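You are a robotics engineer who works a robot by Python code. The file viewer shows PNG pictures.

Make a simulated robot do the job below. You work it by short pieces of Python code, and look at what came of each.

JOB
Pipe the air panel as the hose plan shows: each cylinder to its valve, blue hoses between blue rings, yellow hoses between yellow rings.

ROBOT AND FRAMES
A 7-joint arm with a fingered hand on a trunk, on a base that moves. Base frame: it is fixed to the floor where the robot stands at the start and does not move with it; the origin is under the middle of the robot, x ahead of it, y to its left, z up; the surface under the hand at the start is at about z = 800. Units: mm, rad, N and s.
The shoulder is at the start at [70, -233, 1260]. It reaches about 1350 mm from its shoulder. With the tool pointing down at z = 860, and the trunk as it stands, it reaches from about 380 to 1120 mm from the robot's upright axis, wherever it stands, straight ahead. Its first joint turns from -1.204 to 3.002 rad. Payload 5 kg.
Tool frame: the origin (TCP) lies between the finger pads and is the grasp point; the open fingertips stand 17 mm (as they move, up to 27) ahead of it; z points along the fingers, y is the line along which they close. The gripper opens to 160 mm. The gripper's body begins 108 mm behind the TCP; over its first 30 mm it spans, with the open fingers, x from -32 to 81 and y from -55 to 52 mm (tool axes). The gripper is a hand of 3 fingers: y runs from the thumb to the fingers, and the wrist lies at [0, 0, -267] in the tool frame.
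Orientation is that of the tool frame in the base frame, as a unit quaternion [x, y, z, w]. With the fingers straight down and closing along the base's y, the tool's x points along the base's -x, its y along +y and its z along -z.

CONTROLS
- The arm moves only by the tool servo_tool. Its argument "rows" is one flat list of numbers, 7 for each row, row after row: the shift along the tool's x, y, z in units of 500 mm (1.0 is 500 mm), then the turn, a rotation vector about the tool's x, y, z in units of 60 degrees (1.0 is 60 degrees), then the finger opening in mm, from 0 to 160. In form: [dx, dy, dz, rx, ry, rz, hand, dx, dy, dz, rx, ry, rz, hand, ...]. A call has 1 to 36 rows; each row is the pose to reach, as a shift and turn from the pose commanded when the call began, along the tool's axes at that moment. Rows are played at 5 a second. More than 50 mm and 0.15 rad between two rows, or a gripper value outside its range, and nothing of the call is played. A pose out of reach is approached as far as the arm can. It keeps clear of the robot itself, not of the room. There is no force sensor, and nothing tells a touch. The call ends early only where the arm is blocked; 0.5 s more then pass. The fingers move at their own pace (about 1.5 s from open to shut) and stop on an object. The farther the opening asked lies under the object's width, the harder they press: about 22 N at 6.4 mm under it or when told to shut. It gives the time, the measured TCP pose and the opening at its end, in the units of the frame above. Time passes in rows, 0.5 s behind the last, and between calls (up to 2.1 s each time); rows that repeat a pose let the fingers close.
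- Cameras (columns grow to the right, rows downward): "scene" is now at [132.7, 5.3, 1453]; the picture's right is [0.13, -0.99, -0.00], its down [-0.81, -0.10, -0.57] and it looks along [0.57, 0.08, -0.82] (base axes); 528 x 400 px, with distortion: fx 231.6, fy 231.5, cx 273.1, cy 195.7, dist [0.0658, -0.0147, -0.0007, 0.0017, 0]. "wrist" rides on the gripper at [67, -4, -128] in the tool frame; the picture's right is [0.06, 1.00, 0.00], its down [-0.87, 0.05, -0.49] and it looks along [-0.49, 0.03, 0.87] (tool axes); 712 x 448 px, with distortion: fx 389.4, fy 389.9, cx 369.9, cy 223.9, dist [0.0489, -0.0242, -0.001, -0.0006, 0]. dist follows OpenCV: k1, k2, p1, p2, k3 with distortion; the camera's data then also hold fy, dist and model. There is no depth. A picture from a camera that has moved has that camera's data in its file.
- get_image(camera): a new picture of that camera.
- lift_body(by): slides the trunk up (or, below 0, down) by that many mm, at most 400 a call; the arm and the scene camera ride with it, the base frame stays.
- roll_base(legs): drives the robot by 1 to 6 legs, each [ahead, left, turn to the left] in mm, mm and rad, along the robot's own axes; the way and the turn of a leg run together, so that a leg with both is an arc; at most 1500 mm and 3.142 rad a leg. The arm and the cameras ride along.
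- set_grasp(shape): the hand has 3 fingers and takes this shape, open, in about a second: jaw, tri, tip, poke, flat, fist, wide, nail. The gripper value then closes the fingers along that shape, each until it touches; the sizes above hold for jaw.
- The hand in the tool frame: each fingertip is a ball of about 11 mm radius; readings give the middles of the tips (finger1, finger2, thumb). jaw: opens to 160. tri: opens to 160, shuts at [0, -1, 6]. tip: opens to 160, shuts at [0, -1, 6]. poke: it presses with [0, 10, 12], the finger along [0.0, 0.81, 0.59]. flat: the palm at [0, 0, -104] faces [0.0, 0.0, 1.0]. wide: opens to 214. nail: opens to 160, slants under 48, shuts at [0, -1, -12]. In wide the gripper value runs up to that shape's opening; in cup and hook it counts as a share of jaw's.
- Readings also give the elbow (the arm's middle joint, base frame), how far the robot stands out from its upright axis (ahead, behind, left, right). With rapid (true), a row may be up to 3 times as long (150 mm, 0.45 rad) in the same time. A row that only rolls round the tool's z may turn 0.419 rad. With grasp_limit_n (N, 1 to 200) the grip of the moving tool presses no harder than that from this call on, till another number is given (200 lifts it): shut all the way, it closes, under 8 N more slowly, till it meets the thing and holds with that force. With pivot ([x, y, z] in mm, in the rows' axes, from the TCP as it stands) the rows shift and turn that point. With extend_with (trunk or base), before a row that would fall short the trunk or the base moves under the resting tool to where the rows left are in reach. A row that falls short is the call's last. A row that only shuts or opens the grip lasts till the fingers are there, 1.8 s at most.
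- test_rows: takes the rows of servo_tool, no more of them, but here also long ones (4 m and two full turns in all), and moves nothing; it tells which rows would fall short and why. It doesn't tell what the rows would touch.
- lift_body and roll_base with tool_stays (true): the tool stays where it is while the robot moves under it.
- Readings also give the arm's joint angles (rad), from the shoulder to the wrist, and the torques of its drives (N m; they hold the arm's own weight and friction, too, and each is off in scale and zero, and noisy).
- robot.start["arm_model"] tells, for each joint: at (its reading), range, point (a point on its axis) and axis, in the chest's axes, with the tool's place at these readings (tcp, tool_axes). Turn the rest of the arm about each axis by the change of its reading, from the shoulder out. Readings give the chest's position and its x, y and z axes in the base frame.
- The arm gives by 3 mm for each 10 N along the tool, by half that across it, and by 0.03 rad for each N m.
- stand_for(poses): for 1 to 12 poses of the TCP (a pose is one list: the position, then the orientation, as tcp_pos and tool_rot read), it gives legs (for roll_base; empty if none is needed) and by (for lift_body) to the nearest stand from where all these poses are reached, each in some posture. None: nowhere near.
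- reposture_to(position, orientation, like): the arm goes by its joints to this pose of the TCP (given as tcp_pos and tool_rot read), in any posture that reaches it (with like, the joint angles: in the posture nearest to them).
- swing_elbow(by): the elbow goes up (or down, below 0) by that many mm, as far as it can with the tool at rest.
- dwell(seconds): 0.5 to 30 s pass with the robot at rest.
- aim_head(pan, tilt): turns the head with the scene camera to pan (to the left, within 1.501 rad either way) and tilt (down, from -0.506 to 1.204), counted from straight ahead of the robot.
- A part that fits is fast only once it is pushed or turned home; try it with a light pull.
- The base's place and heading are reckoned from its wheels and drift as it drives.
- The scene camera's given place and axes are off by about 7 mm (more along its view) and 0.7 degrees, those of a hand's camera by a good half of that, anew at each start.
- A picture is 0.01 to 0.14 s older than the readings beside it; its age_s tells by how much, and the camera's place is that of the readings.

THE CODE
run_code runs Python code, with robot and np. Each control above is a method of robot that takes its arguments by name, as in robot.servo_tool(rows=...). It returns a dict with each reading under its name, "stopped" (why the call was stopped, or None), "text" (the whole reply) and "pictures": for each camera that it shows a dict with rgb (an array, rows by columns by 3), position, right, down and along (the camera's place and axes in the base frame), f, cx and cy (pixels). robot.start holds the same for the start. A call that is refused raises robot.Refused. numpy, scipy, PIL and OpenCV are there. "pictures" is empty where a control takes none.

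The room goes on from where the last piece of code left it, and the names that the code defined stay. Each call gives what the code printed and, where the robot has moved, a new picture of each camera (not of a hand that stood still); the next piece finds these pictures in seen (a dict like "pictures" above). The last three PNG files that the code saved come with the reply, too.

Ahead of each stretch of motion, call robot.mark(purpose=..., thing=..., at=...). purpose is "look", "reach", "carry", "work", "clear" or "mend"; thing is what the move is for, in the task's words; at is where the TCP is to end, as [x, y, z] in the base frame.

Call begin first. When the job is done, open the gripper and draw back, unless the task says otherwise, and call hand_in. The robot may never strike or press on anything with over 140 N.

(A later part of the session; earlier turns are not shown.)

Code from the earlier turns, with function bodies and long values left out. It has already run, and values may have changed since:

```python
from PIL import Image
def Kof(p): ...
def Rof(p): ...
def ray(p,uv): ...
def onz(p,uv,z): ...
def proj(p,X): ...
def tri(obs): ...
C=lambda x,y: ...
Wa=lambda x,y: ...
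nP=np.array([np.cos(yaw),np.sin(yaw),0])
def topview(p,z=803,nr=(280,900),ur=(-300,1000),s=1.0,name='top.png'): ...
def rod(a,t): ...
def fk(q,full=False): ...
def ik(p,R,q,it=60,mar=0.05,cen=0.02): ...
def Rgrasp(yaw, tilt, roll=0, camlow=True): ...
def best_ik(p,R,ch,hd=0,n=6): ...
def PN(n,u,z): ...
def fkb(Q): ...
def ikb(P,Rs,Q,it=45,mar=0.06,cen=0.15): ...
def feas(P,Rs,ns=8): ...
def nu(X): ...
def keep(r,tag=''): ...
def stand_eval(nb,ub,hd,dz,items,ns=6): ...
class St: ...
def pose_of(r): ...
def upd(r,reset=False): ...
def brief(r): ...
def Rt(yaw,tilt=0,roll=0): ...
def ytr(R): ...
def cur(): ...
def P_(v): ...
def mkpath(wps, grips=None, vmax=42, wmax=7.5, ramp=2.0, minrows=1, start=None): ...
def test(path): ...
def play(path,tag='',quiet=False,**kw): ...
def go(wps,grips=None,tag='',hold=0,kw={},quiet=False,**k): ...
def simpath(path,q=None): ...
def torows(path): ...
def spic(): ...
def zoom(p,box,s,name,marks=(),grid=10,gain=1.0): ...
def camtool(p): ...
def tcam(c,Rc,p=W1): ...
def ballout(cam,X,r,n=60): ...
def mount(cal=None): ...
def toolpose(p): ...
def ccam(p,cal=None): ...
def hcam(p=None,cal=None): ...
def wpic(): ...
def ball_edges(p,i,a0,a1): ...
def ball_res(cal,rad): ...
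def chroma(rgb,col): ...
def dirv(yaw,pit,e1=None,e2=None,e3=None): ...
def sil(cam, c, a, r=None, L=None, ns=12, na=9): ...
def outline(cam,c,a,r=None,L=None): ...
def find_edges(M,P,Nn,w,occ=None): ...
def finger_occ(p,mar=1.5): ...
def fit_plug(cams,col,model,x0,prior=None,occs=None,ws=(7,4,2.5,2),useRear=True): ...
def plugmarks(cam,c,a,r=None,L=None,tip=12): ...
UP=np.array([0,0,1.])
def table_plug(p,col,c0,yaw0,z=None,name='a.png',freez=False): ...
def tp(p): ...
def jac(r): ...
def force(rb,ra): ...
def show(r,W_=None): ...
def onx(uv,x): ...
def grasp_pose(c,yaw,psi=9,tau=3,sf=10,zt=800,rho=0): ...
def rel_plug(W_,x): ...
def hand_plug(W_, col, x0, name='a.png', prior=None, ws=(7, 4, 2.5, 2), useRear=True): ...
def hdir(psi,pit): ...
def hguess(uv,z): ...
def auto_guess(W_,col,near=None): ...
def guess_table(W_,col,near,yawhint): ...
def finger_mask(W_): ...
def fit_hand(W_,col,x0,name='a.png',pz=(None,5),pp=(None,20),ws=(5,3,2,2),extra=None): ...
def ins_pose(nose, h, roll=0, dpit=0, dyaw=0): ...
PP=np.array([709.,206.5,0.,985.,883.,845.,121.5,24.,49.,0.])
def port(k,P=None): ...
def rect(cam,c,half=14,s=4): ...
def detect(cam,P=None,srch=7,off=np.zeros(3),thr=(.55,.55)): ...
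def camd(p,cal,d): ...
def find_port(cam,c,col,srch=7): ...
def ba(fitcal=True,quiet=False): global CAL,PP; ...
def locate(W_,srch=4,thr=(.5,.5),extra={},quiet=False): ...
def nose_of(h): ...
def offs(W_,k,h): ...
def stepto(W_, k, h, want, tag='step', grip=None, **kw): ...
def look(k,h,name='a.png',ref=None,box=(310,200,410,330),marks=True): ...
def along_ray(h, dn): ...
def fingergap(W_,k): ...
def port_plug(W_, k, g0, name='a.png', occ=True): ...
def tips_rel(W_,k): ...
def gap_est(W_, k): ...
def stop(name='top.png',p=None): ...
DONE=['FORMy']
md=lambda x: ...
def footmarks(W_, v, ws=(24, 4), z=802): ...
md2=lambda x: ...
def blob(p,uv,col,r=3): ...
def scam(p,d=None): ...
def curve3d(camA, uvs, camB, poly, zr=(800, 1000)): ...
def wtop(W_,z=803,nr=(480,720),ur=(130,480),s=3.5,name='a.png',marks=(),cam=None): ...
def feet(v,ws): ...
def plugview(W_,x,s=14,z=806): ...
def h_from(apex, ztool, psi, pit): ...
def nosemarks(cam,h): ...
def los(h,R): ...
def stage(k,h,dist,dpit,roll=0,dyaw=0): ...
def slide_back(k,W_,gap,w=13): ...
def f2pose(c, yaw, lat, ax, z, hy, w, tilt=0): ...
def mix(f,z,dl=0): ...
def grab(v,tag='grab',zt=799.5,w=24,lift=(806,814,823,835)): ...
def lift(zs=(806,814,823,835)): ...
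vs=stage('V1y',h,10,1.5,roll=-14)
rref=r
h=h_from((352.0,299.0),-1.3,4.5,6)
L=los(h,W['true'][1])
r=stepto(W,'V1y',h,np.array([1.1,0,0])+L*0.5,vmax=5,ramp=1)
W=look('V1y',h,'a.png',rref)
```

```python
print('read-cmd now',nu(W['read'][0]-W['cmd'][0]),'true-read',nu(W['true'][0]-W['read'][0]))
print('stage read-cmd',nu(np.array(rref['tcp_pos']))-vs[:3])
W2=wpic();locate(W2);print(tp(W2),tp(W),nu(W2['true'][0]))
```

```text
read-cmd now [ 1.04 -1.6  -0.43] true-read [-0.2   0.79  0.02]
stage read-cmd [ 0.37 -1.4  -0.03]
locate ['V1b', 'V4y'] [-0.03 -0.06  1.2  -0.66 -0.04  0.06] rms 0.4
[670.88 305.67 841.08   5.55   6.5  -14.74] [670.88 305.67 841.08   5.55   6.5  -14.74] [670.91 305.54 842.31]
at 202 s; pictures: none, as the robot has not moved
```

```python
v=cur();v1=v+[0.0,-0.8,1.1,0,0,0];v2=v1+[4.5,0,0.1,0,0,0]
r=play([np.r_[v1,0],np.r_[v1,0],np.r_[(v1+v2)/2,0],np.r_[v2,0]],'in',True)
W=look('V1y',h,'a.png',rref);fingergap(W,'V1y');print(gap_est(W,'V1y'))
```

```text
locate ['V1b', 'V3y', 'V4y'] [ 0.47 -0.    0.28 -2.14 -0.01  0.56] rms 0.5
nose - port [ 4.75 -0.44 -0.01] plug yaw,pitch 0.5 1.5
  cmd-true [-0.34  1.18  0.41] w 0.4 [[14.4, 6.1, -11.9], [-15.5, 11.4, -11.7], [0.0, -14.3, -12.8]] F [-5.9   2.07  1.88]
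  tips to face [37.9, 8.9, 20.9]
13.0
at 205 s; pictures: scene, wrist, a.png
```

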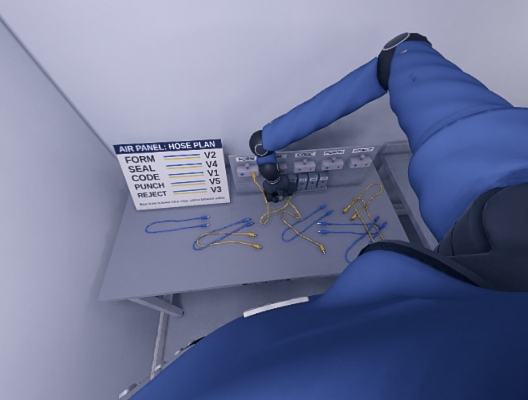

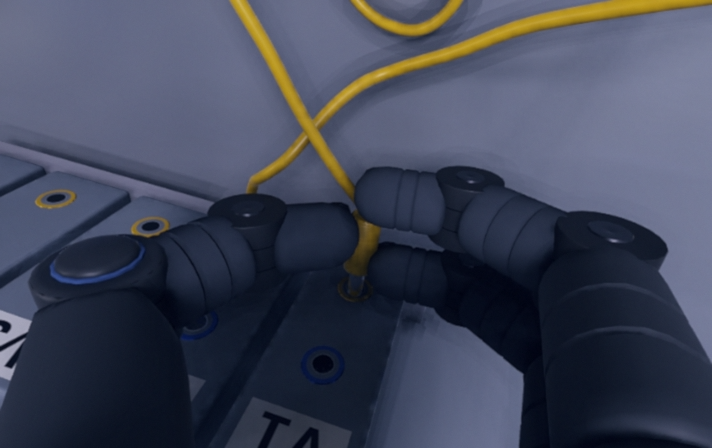

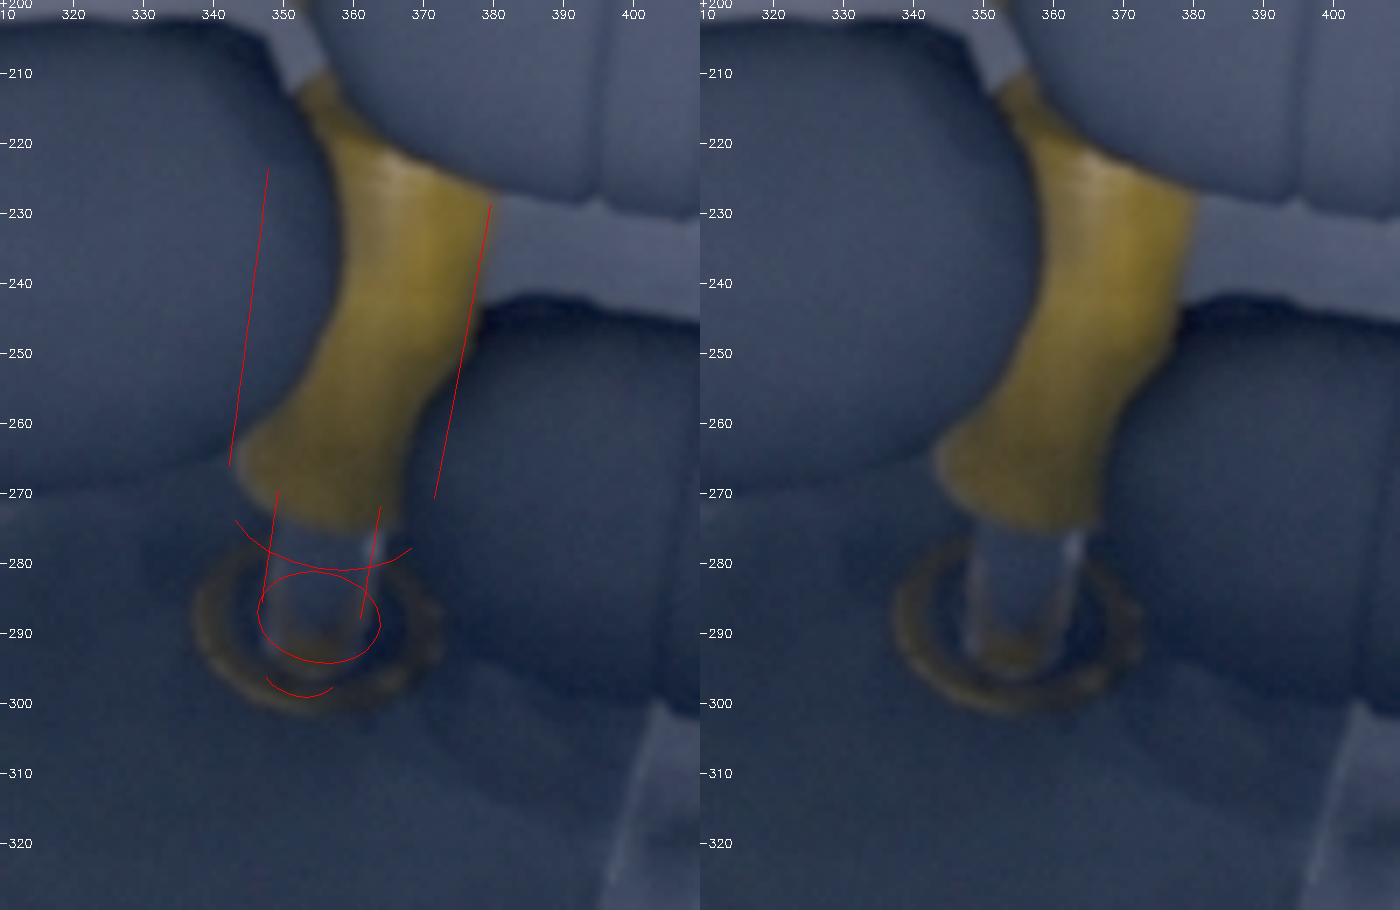

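```python
t_,R_=W['true']
for zt in (-3,-4,-5,-6):
    hh=h_from((353.6,296.5),zt,3.5,2);print(zt,nu(t_+R_@nose_of(hh))-port('V1y'))
h=h_from((353.6,296.5),-4.6,3.5,2);d=offs(W,'V1y',h)
robot.mark(purpose='mend',thing='yellow hose for CODE, plug into V1 yellow',at=list(P_(cur())+nP*7-UP*2))
v=cur();v1=v+[-4.5,0,0,0,0,0];v2=v+[-4.5,-d[1],-d[2]+1.2,0,0,0]
r=play([np.r_[v1,0],np.r_[v2,0]],'ease',True)
W=look('V1y',h,'a.png',rref)
```

```text
-3 [1.86 0.19 1.19]
-4 [0.9  0.33 2.06]
-5 [-0.05  0.46  2.93]
-6 [-1.   0.6  3.8]
nose - port [0.33 0.41 2.58] plug yaw,pitch 2.5 5.1
locate ['V1b', 'V4y'] [ 0.28  0.35  0.16 -1.81  0.13  0.87] rms 0.47
nose - port [-3.5   0.71  2.06] plug yaw,pitch 2.5 5.3
  cmd-true [-1.03  0.48 -0.36] w 0.0 [[15.1, 4.5, -11.9], [-14.9, 11.1, -11.8], [0.4, -14.8, -13.1]] F [ 1.73  1.77 -1.91]
at 206 s; pictures: scene, wrist, a.png
```

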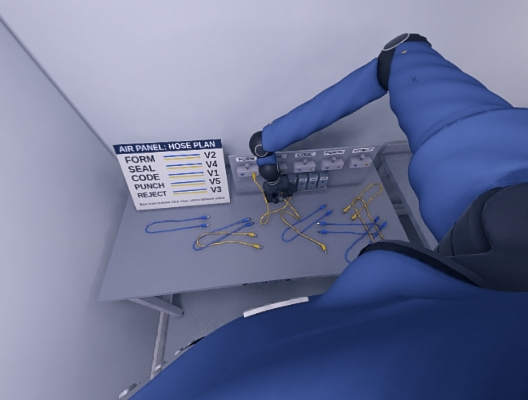

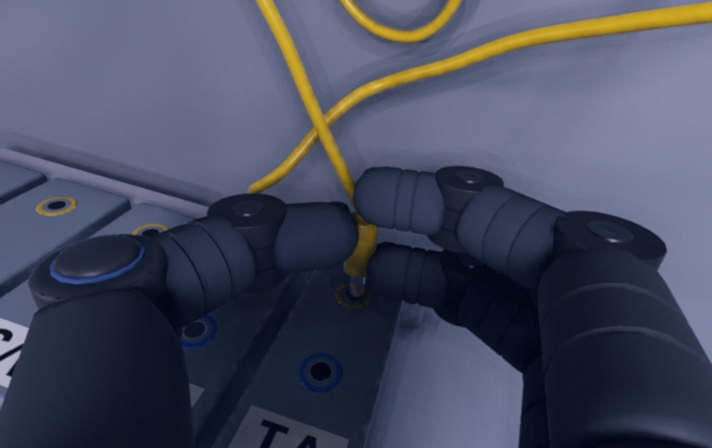

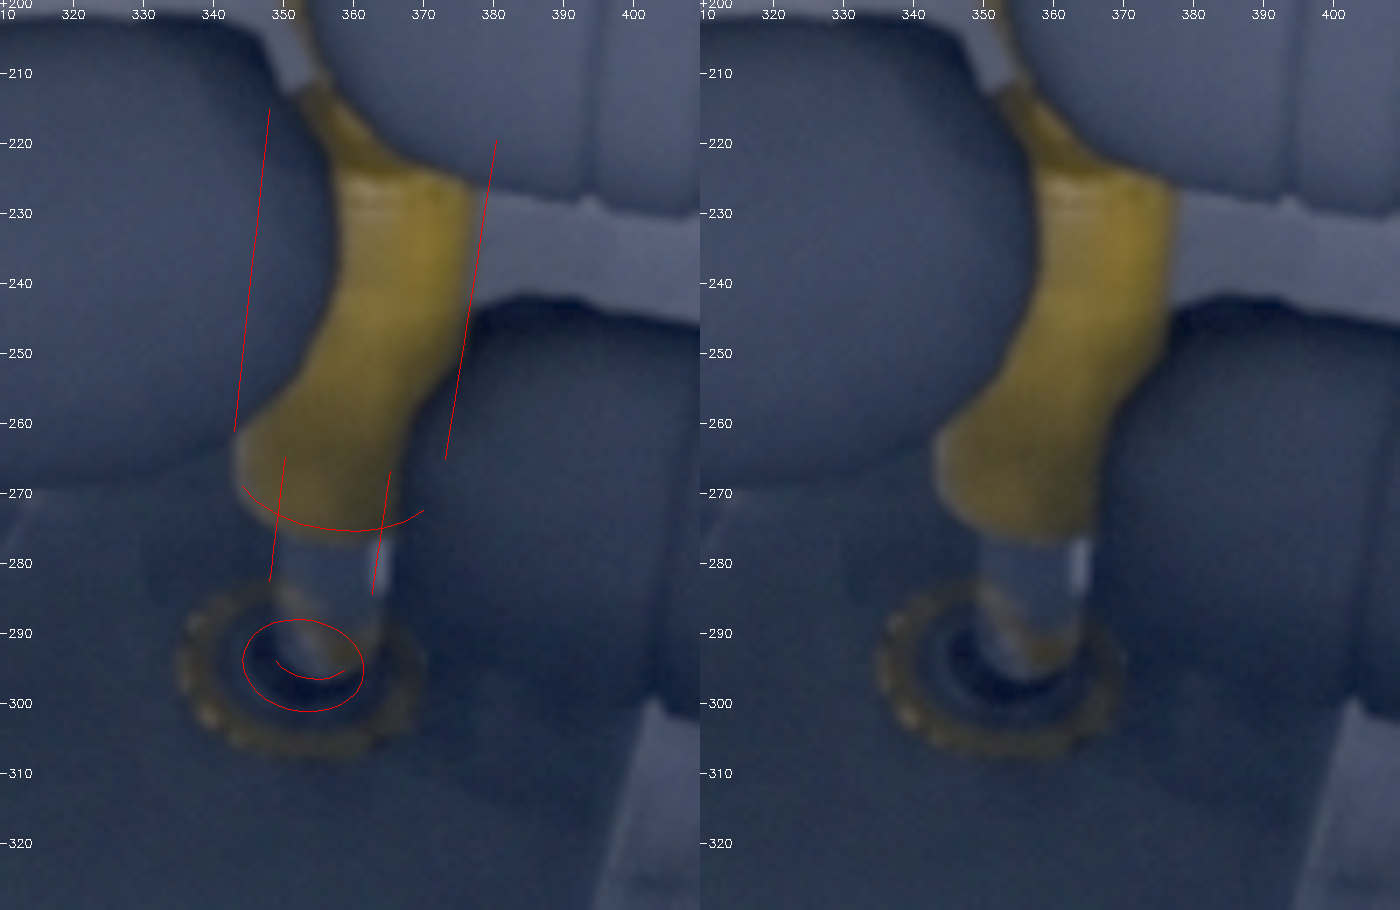

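```python
h=h_from((355.6,296.7),-4.7,1.5,2);offs(W,'V1y',h)
def align(W_,k,h,want,roll,dpit,dyaw=0,bias=(0,0,0)):
    # pose for the nose at port+want, keeping the present offset between command and truth
    v=ins_pose(port(k)+want,h,roll,dpit,PP[2]+dyaw);v[:3]+=cur()[:3]-nu(W_['true'][0])+bias;return v
v=align(W,'V1y',h,[-1.5,0,0.3],-14,3.5,dyaw=1);print(v,cur())
r=go([v],[0],'align',quiet=True,vmax=3,wmax=2,ramp=1)
W=look('V1y',h,'a.png',rref)
```

```text
nose - port [-3.63  1.46  1.96] plug yaw,pitch 4.5 4.8
[671.9  305.67 841.6    2.49   5.23 -14.12] [670.07 305.14 842.54   5.57   6.28 -14.6 ]
locate ['V1b', 'V4y'] [ 1.25 -0.41  0.17  0.39 -0.35  0.06] rms 0.42
nose - port [-1.54 -0.45  0.86] plug yaw,pitch 1.0 3.6
  cmd-true [-0.99  0.94 -0.88] w 0.0 [[15.1, 4.5, -11.9], [-14.9, 11.1, -11.8], [0.4, -14.8, -13.1]] F [-1.55  0.96 -0.76]
at 207 s; pictures: scene, wrist, a.png
```

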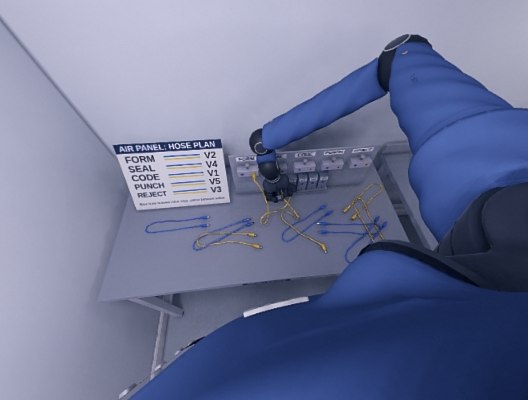

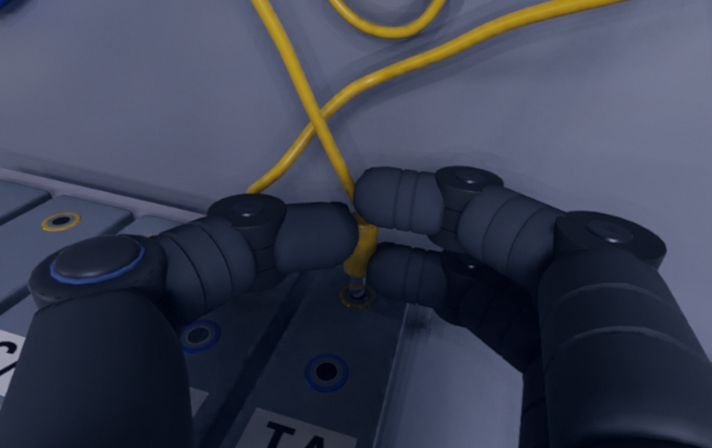

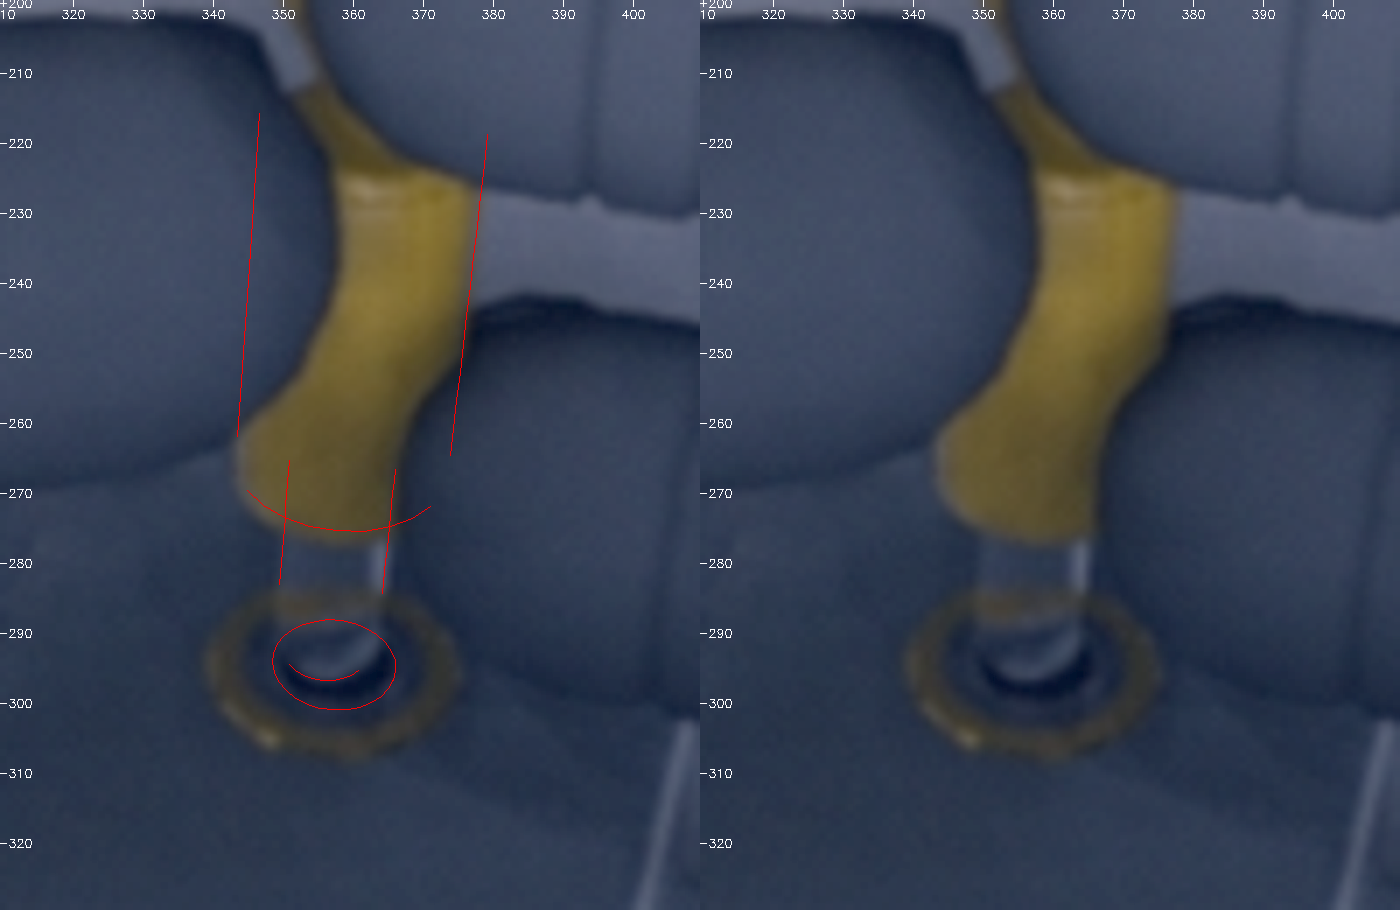

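```python
robot.mark(purpose='carry',thing='yellow hose for CODE, plug into V1 yellow',at=list(P_(cur())+nP*9-UP*1))
v=cur();v1=v+[1.3,0.3,-1.0,0,0,0];v2=v1+[4.0,0,-0.1,0,0,0]
r=play([np.r_[v1,0],np.r_[(v1+v2)/2,0],np.r_[v2,0]],'in',True)
W=look('V1y',h,'a.png',rref);fingergap(W,'V1y');print(gap_est(W,'V1y'))
```

```text
locate ['V1b', 'V4y'] [-0.43  0.7   1.28  0.27 -0.03 -0.59] rms 0.49
nose - port [ 2.9  -0.25 -0.84] plug yaw,pitch 1.0 3.6
  cmd-true [-0.14  1.04 -0.26] w 0.0 [[15.1, 4.5, -11.9], [-14.9, 11.1, -11.8], [0.4, -14.8, -13.1]] F [-2.14  0.89 -2.05]
  tips to face [35.5, 6.0, 19.2]
11.8
at 208 s; pictures: scene, wrist, a.png
```

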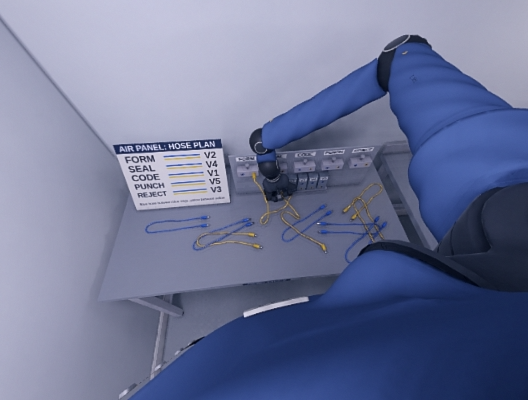

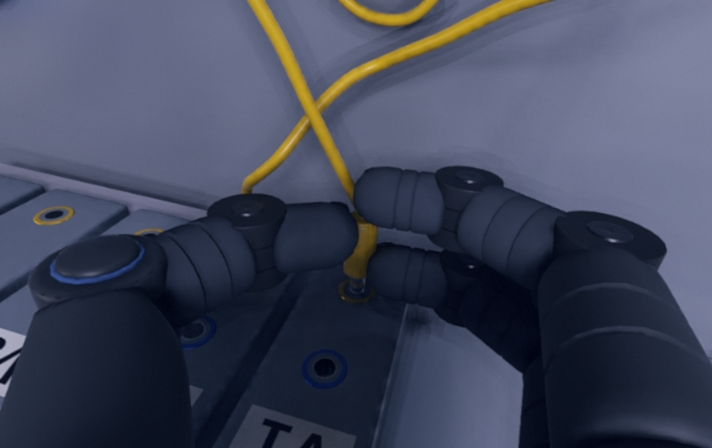

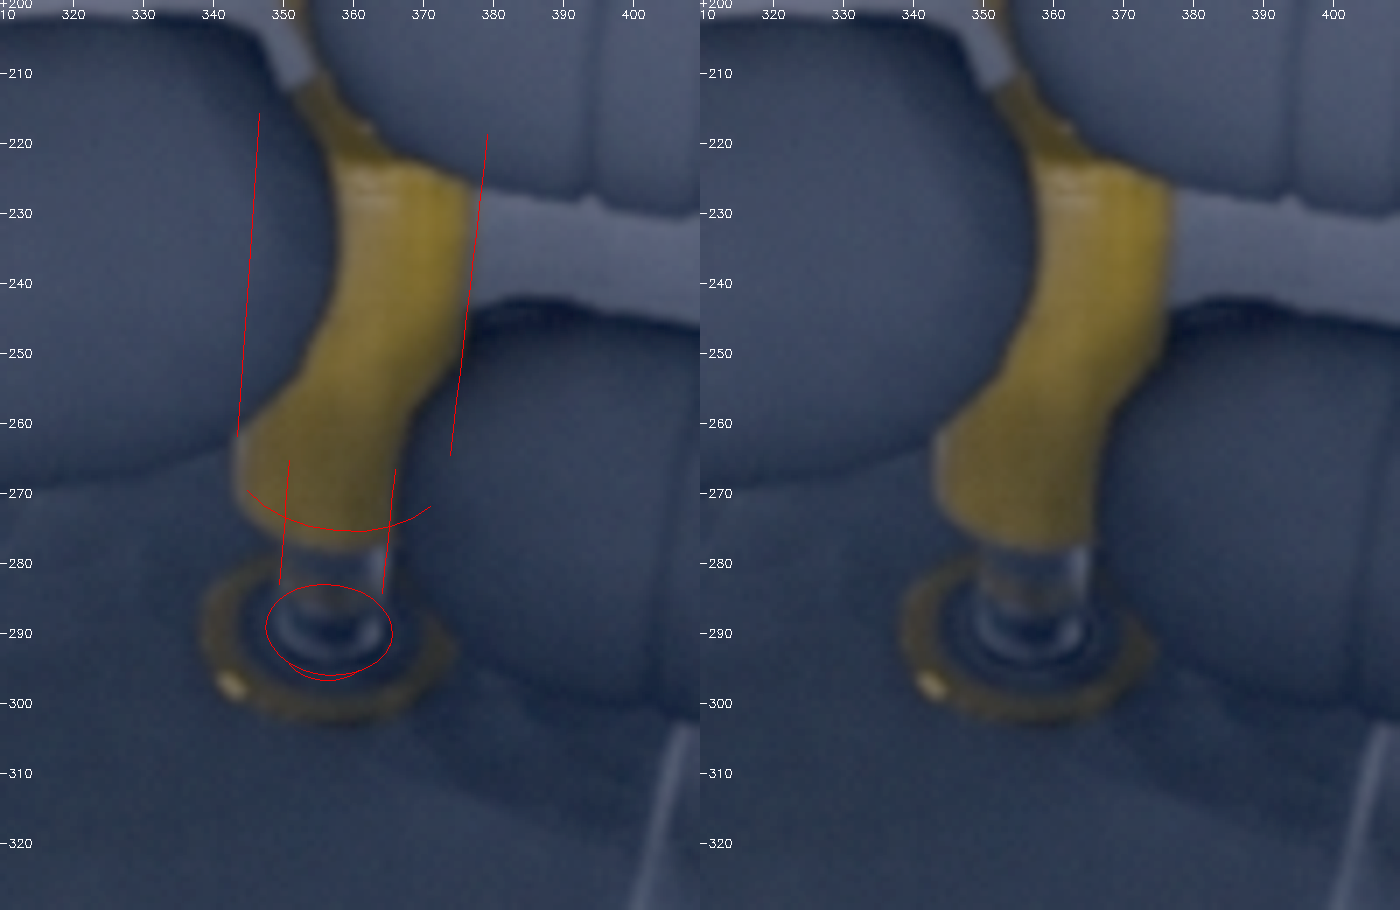

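```python
v=cur();v[:3]+=[6.2,0.1,1.1]
r=go([v],None,'push',quiet=True,vmax=4,ramp=1)
W=look('V1y',h,'a.png',rref);fingergap(W,'V1y');print(gap_est(W,'V1y'));tips_rel(W,'V1y')
```

```text
locate ['V1b', 'V3y', 'V4y'] [ 0.45  0.02  1.28 -0.67 -0.22  0.24] rms 0.51
nose - port [ 8.58 -0.26 -0.41] plug yaw,pitch 1.0 3.6
  cmd-true [0.38 1.14 0.4 ] w 0.0 [[15.1, 4.5, -11.9], [-14.9, 11.1, -11.8], [0.4, -14.8, -13.1]] F [-6.42  1.25 -3.13]
  tips to face [29.9, 0.3, 13.5]
7.7
  tips rel port [[-40.0, 5.3, 0.5], [-10.4, 13.6, 1.5], [-24.7, -12.2, 7.7]]
at 210 s; pictures: scene, wrist, a.png
```

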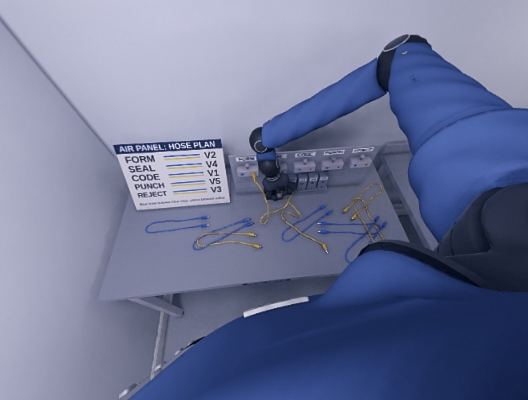

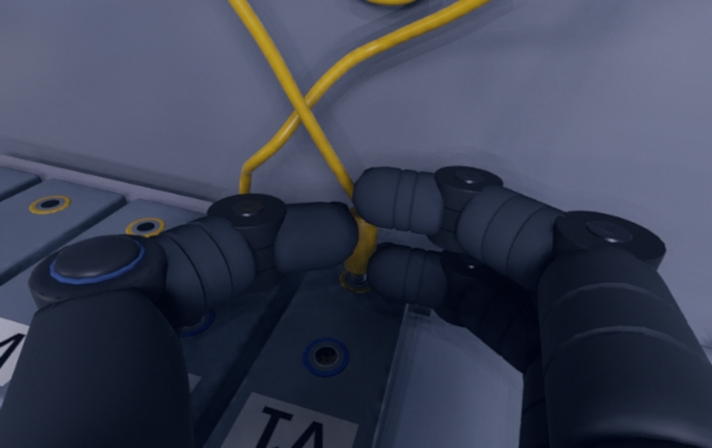

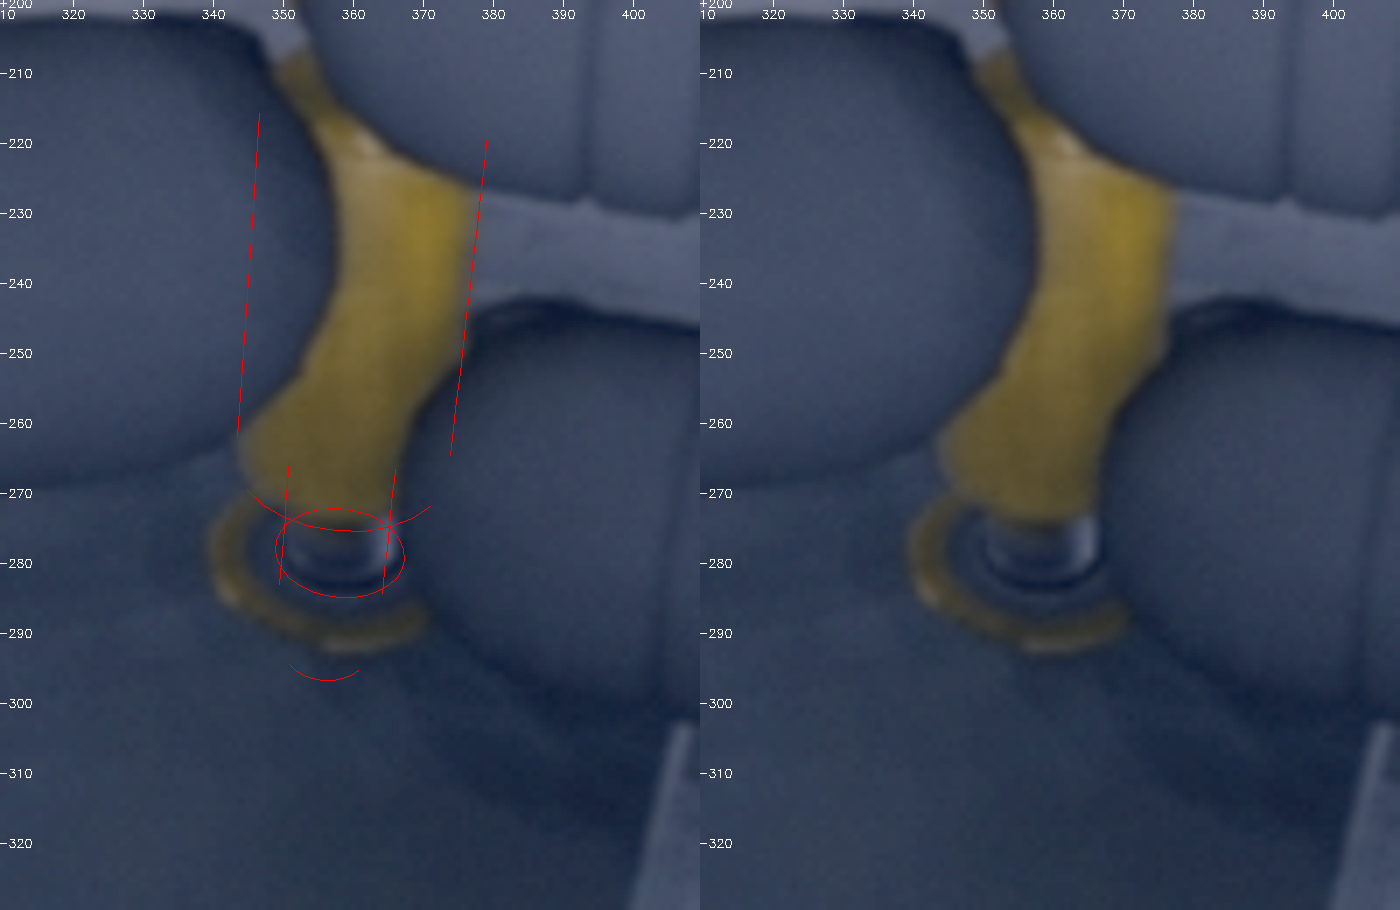

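```python
def rolled(W_):
    R=W_['true'][1];ey=nu(R[:,1]);ey[0]=0;ey/=np.linalg.norm(ey);return ey,np.array([0,-ey[2],ey[1]])
def slide_back(k,W_,gap,w=13,up=1.0,back=12.5):
    o=tips_rel(W_,k);ey,ez=rolled(W_);v=cur()
    dl=-((o[1]@ey+o[2]@ey)/2+1.0);dz=up-o[2]@ez;dn=-(gap+24+back+.7)-o[2,0];print('slide',round(dn,1),round(dl,1),round(dz,1))
    v1=v.copy();v1[:3]+=np.array([-.5,0,0])+ey*dl+ez*dz*.3;v2=v.copy();v2[:3]+=np.array([dn,0,0])+ey*dl+ez*dz
    p=np.vstack([np.r_[v1,w],np.r_[v1,w],mkpath([v2],[w],vmax=9,ramp=1,start=v1)]);p[:,6]=w
    return play(p,'slide back',True)
def push_home(k,W_,over=7.0):
    o=tips_rel(W_,k);ey,ez=rolled(W_);v=cur();d=-33.4-o[2,0]+over-(cur()[0]-nu(W_['true'][0])[0])-2.0;v2=v.copy();v2[:3]+=np.array([d,0,0])+ez*.5;print('push',round(d,1))
    p=np.vstack([np.r_[v,0],np.r_[v,0],mkpath([v2],[0],vmax=4,ramp=1)]);p[:,6]=0
    return play(p,'push home',True,grasp_limit_n=5)
k='V1y'
robot.mark(purpose='work',thing='yellow hose for CODE, push plug home in V1 yellow',at=list(PN(*(port(k)+[-31,0,-10]))))
rg=slide_back(k,W,7.7,up=1.8)
W=look(k,h,'b.png',rref,box=(310,220,410,350));g=gap_est(W,k);print(g);Image.fromarray(W['rgb']).save('c.png')
if g<10.5:
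    r=push_home(k,W)
    W=look(k,h,'a.png',rg);print(gap_est(W,k));tips_rel(W,k)
```

```text
tips rel port [[-40.0, 5.3, 0.5], [-10.4, 13.6, 1.5], [-24.7, -12.2, 7.7]]
slide -20.2 -0.6 -2.7
locate ['V1b', 'V4y'] [-0.31 -0.62 -0.21 -1.2   0.26  0.32] rms 0.33
nose - port [-9.69 -0.86 -2.15] plug yaw,pitch 1.0 3.7
  cmd-true [-1.58  0.52 -0.27] w 13.7 [[14.8, 17.2, -11.8], [-15.0, 17.0, -11.9], [0.3, -19.1, -13.5]] F [-1.26  0.58  0.5 ]
7.7
  tips rel port [[-58.5, 17.0, -4.5], [-28.9, 18.8, -1.6], [-42.7, -16.8, 7.4]]
push 15.9
locate ['V1b', 'V4y'] [ 1.07 -1.4   0.44 -0.54 -0.25  0.42] rms 0.6
nose - port [ 1.11 -0.54 -1.16] plug yaw,pitch 1.2 3.6
  cmd-true [ 3.54  0.44 -0.83] w 0.0 [[14.7, 6.9, -10.6], [-14.8, 11.5, -12.1], [-0.1, -8.9, -12.1]] F [-13.82   0.94  -0.23]
-1.5
  tips rel port [[-47.0, 6.9, -2.1], [-18.1, 13.7, 0.9], [-31.8, -7.0, 4.6]]
at 215 s; pictures: scene, wrist, b.png, c.png, a.png
```

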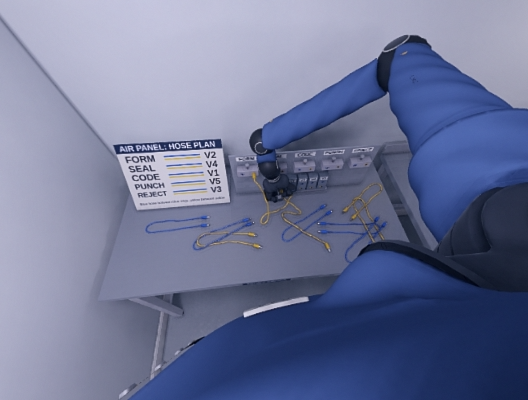

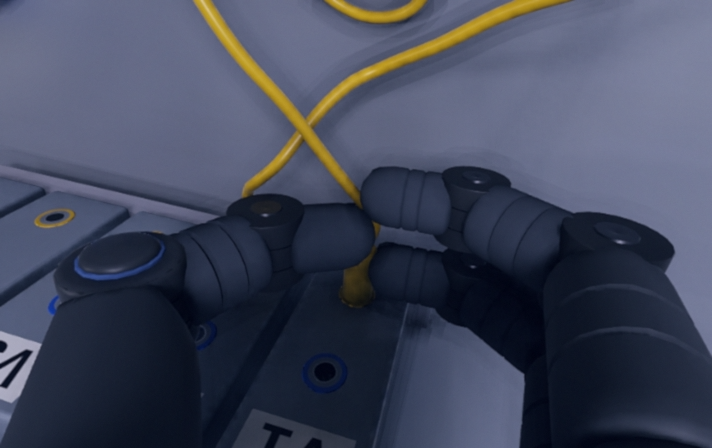

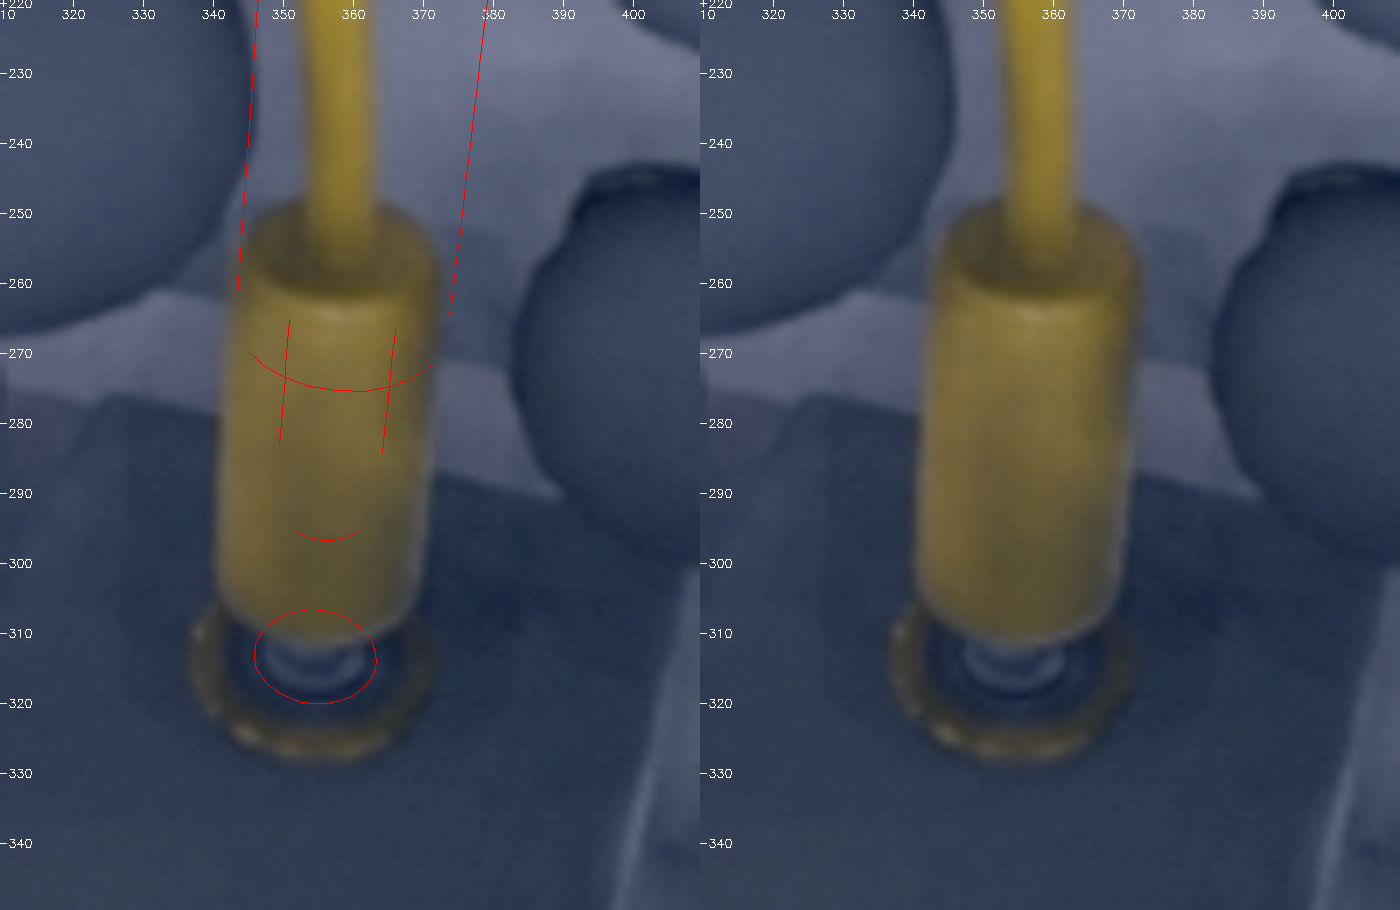

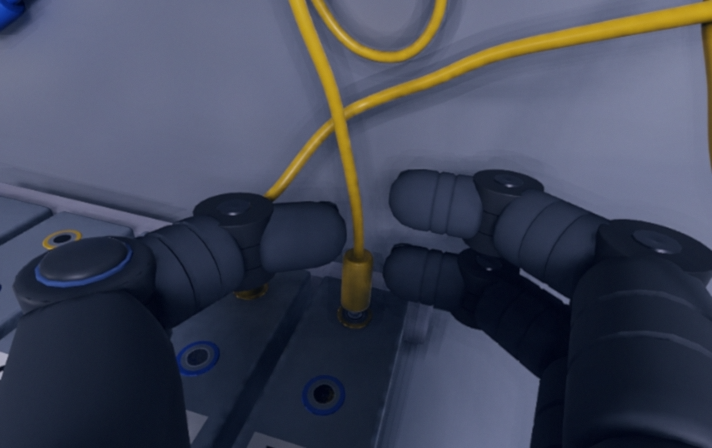

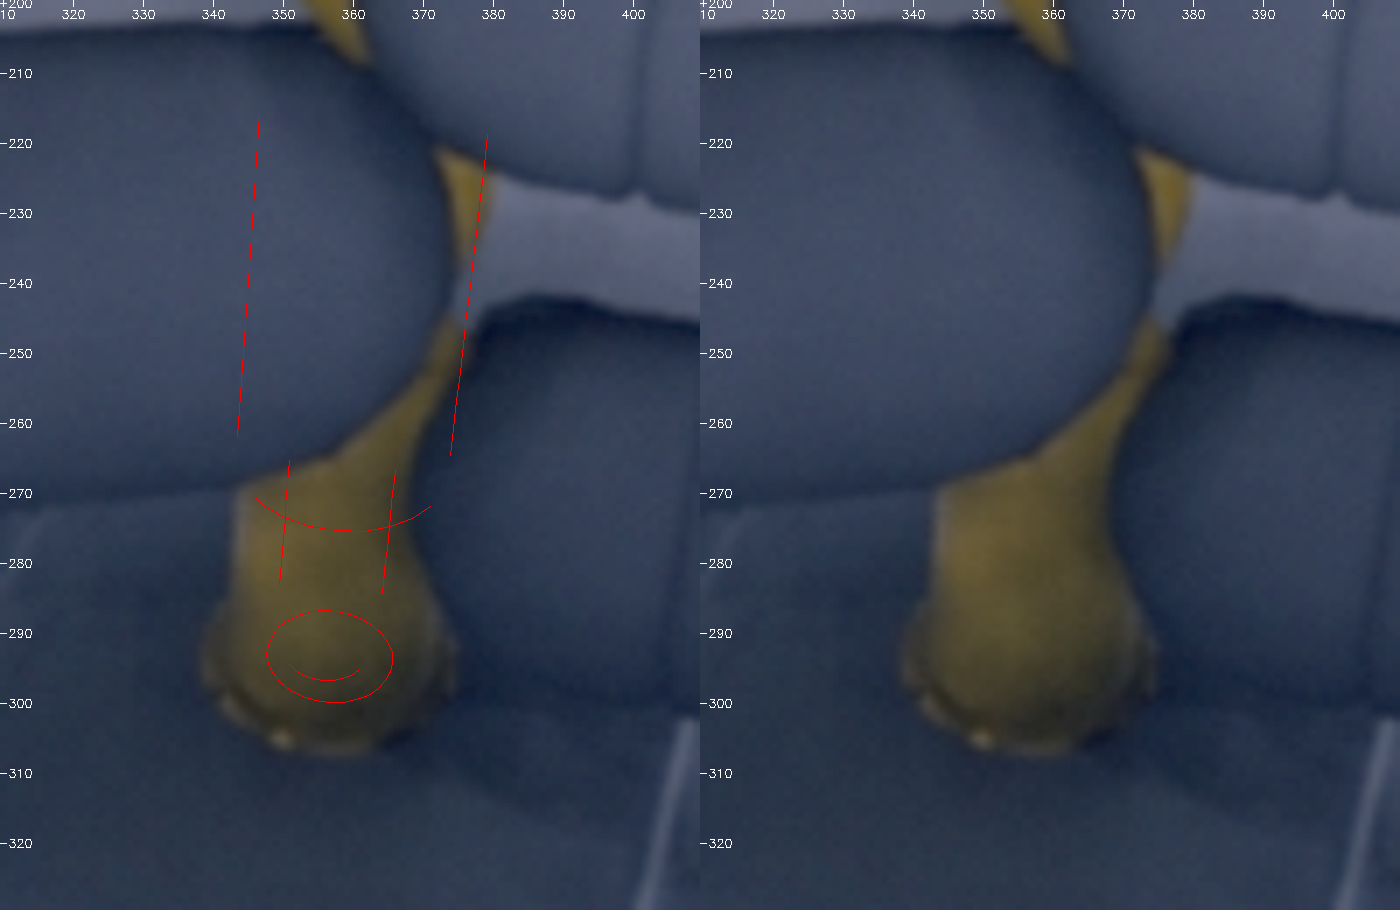

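```python
DONE.append('V1y')
S=spic();c_=scam(S)
wtop(S,804,(380,700),(380,760),3.6,'a.png',cam=c_)
cand=[]
for nme,val in list(globals().items()):
    if isinstance(val,dict) and 'rgb' in val and 'tips' in val:
        cam=ccam(val);ok=0
        for X in (PN(515,560,804),PN(480,660,804),PN(530,650,804)):
            vv=(X-cam['position'])@Rof(cam);q=proj(cam,X)
            ok+=int(vv[2]>0 and abs(vv[0]/vv[2])<1 and 0<q[0]<712 and 0<q[1]<448)
        if ok:cand.append((nme,ok,tp(val).round(0)))
for c in cand:print(c)
```

```text
('wr4', 1, array([ 638.,  547., 1179.,   19.,   -0.,    0.]))
('W1', 3, array([441., 590., 897., -57.,   0.,  -0.]))
('W3', 3, array([418., 574., 820., -60.,   4.,  -1.]))
('W_', 3, array([498., 440., 959.,  -5.,   6.,  -0.]))
('W4', 3, array([417., 576., 817., -60.,   4.,  -1.]))
('Wt', 3, array([452., 597., 801., -45.,   2.,  -0.]))
('W5', 3, array([420., 574., 823., -61.,   4.,  -1.]))
('W6', 3, array([419., 574., 820., -61.,   4.,  -1.]))
('W7', 3, array([418., 574., 821., -56.,   3.,  -1.]))
('W8', 3, array([417., 572., 820., -56.,   3.,  -1.]))
('W9', 3, array([419., 574., 850., -56.,   3.,  -1.]))
('W10', 3, array([418., 574., 834., -56.,   3.,  -1.]))
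('W11', 3, array([419., 574., 834., -56.,   3.,  -1.]))
('W12', 2, array([393., 551., 837., -49.,   3.,  -0.]))
('W13', 1, array([393., 551., 806., -50.,   3.,  -0.]))
('W14', 1, array([401., 557., 801., -53.,   3.,  -1.]))
('W15', 1, array([400., 557., 800., -53.,   3.,  -1.]))
('W16', 1, array([400., 556., 802., -53.,   3.,  -1.]))
('W17', 1, array([386., 545., 811., -53.,   3.,  -1.]))
('W18', 1, array([396., 555., 799., -58.,   2.,  -0.]))
('W19', 1, array([396., 555., 799., -58.,   2.,  -1.]))
('W20', 2, array([397., 555., 839., -58.,   2.,  -1.]))
('W38', 3, array([460., 594., 888., -45.,   2.,  -0.]))
('W39', 3, array([455., 593., 828., -45.,   2.,  -0.]))
('W40', 3, array([459., 587., 800., -45.,   2.,   0.]))
('W41', 3, array([463., 580., 800., -45.,   2.,   0.]))
('W42', 3, array([464., 579., 800., -45.,   2.,  -0.]))
('W43', 3, array([463., 580., 849., -45.,   2.,  -0.]))
('W44', 3, array([498., 440., 959.,  -5.,   6.,  -0.]))
('W51', 1, array([496., 197., 899.,  42.,  -0.,  -0.]))
at 218 s; pictures: a.png
```

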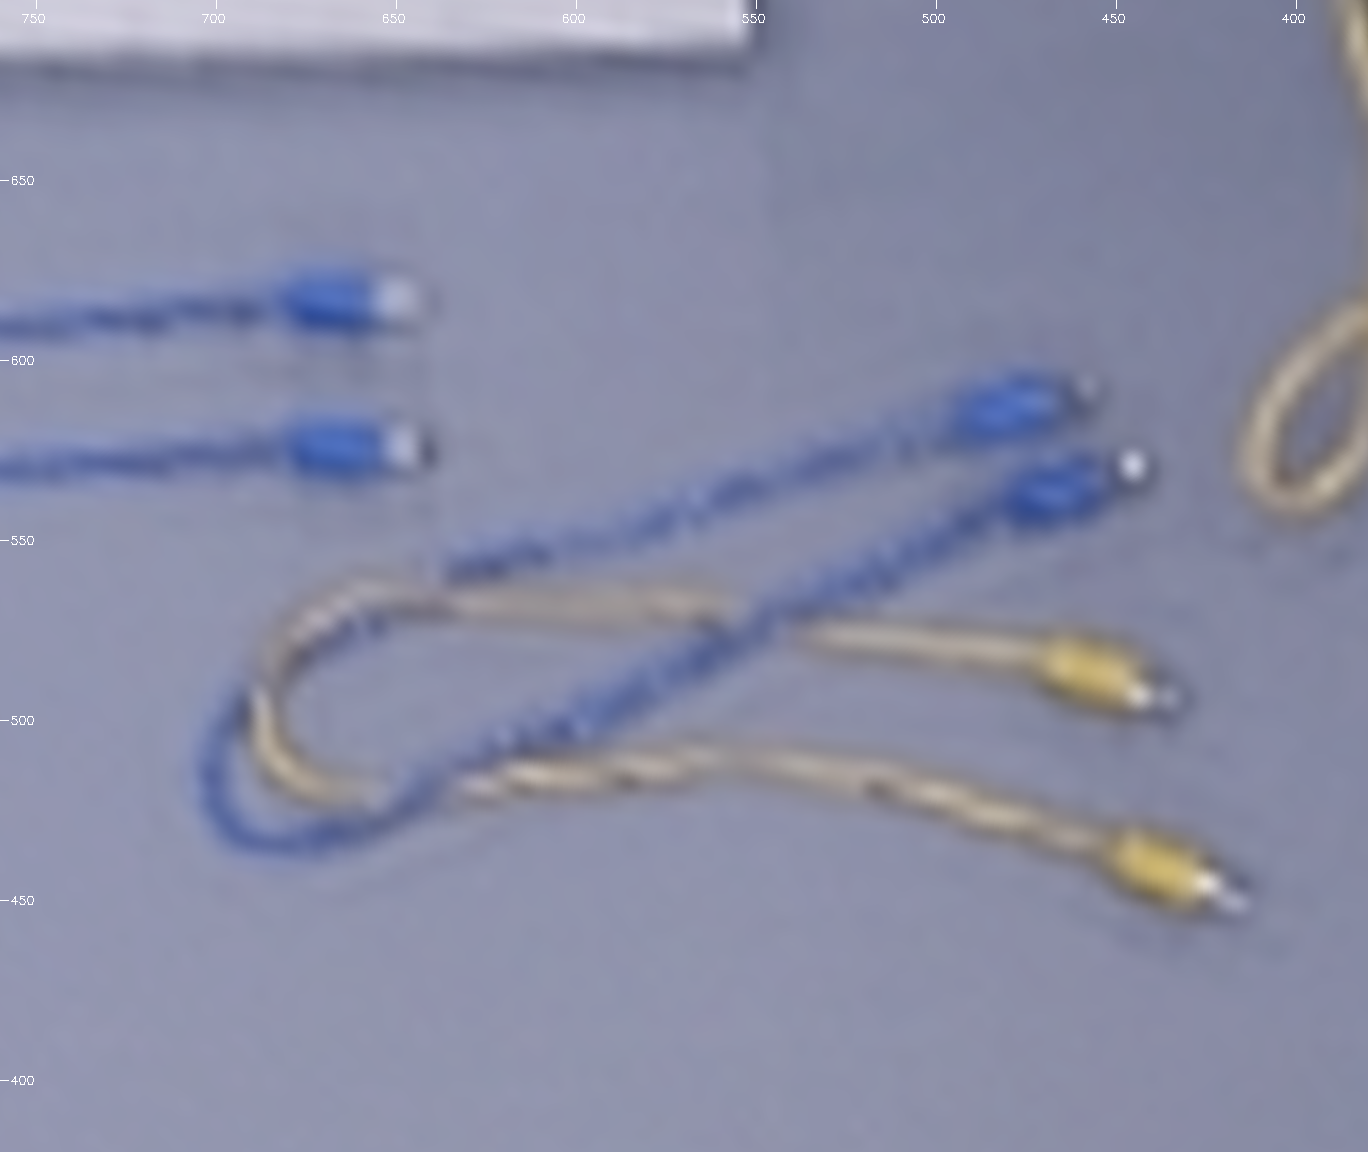

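```python
def pull_release(k,pull=12,w=22,rise=45):
    v0=cur();b=np.array([-pull,0,0,0,0,0.])
    p=[np.r_[v0+b*.4,0],np.r_[v0+b*.8,0],np.r_[v0+b,0],np.r_[v0+b,w],np.r_[v0+b+[0,0,2,0,0,0],w],np.r_[v0+b+[-1,0,18,0,0,0],w],np.r_[v0+b+[-7,0,rise,0,0,0],w]]
    return np.array(p)
cA=np.array([460,438.]);yA=249
vl=f2pose(cA,yA,20,3,880,252,72);print(vl)
p1=pull_release('V1y')
p2=mkpath([[590,315,945,25,4,-6],[480,375,950,140,1,0],vl],[34,60,72],start=p1[-1][:6]);p2[:,6]=np.maximum(p2[:,6],np.linspace(22,40,len(p2)));print(len(p2))
q=simpath(np.vstack([p1,p2]));simpath(mkpath([grasp_pose(cA,yA,9,2,9)],start=vl),q)
```

```text
[438.01 456.67 880.   252.     0.     0.  ]
36
  ok [ 1.3   0.54 -2.05  2.11 -1.14 -0.51 -2.55] elbow [ 639.01  114.08 1403.82]
  ok [ 1.22  0.53 -2.08  1.94 -1.04 -0.5  -2.81] elbow [ 626.53  114.67 1364.34]
at 218 s; pictures: none, as the robot has not moved
```

```python
robot.mark(purpose='clear',thing='yellow hose for CODE',at=list(P_(p1[-1])))
r=play(p1,'release',True);W=wpic();locate(W);print('gap',gap_est(W,'V1y'));Image.fromarray(W['rgb']).save('a.png')
robot.mark(purpose='reach',thing='yellow hose for REJECT',at=list(P_(vl)))
r=play(p2,'to y2');r0=r
W=wpic();xA=table_plug(W,'y',cA,yA,name=None);wtop(W,806,(390,600),(370,580),4.6,'b.png')
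```

```text
locate ['V1b', 'V2b', 'V4y', 'V4b', 'V5y'] [-0.48 -0.79  0.45 -1.36  0.29 -0.53] rms 0.5
gap -1.4
t 228.6 nuz [439.36 457.86 880.3 ] ytr [-107.98    0.15    0.31] w 71.9 tips [[15.0, 46.1, 6.0], [-15.0, 46.8, 6.1], [0.6, -47.5, 5.4]] stopped None
   q [1.442, 0.445, -2.243, 2.129, -0.988, -0.473, -2.48] tau [41.37, 3.68, 12.43, 0.51, 0.43, 0.32, -0.54] elbow [ 657.64  168.87 1462.9 ] trunk [-942.0, -3.0]
   err nuz [1.36 1.19 0.3 ] ang [0.02 0.15 0.31]
plug [460.02 436.09 249.52 805.9   -0.08] rms 0.58 n 37
at 229 s; pictures: scene, wrist, a.png, b.png
```

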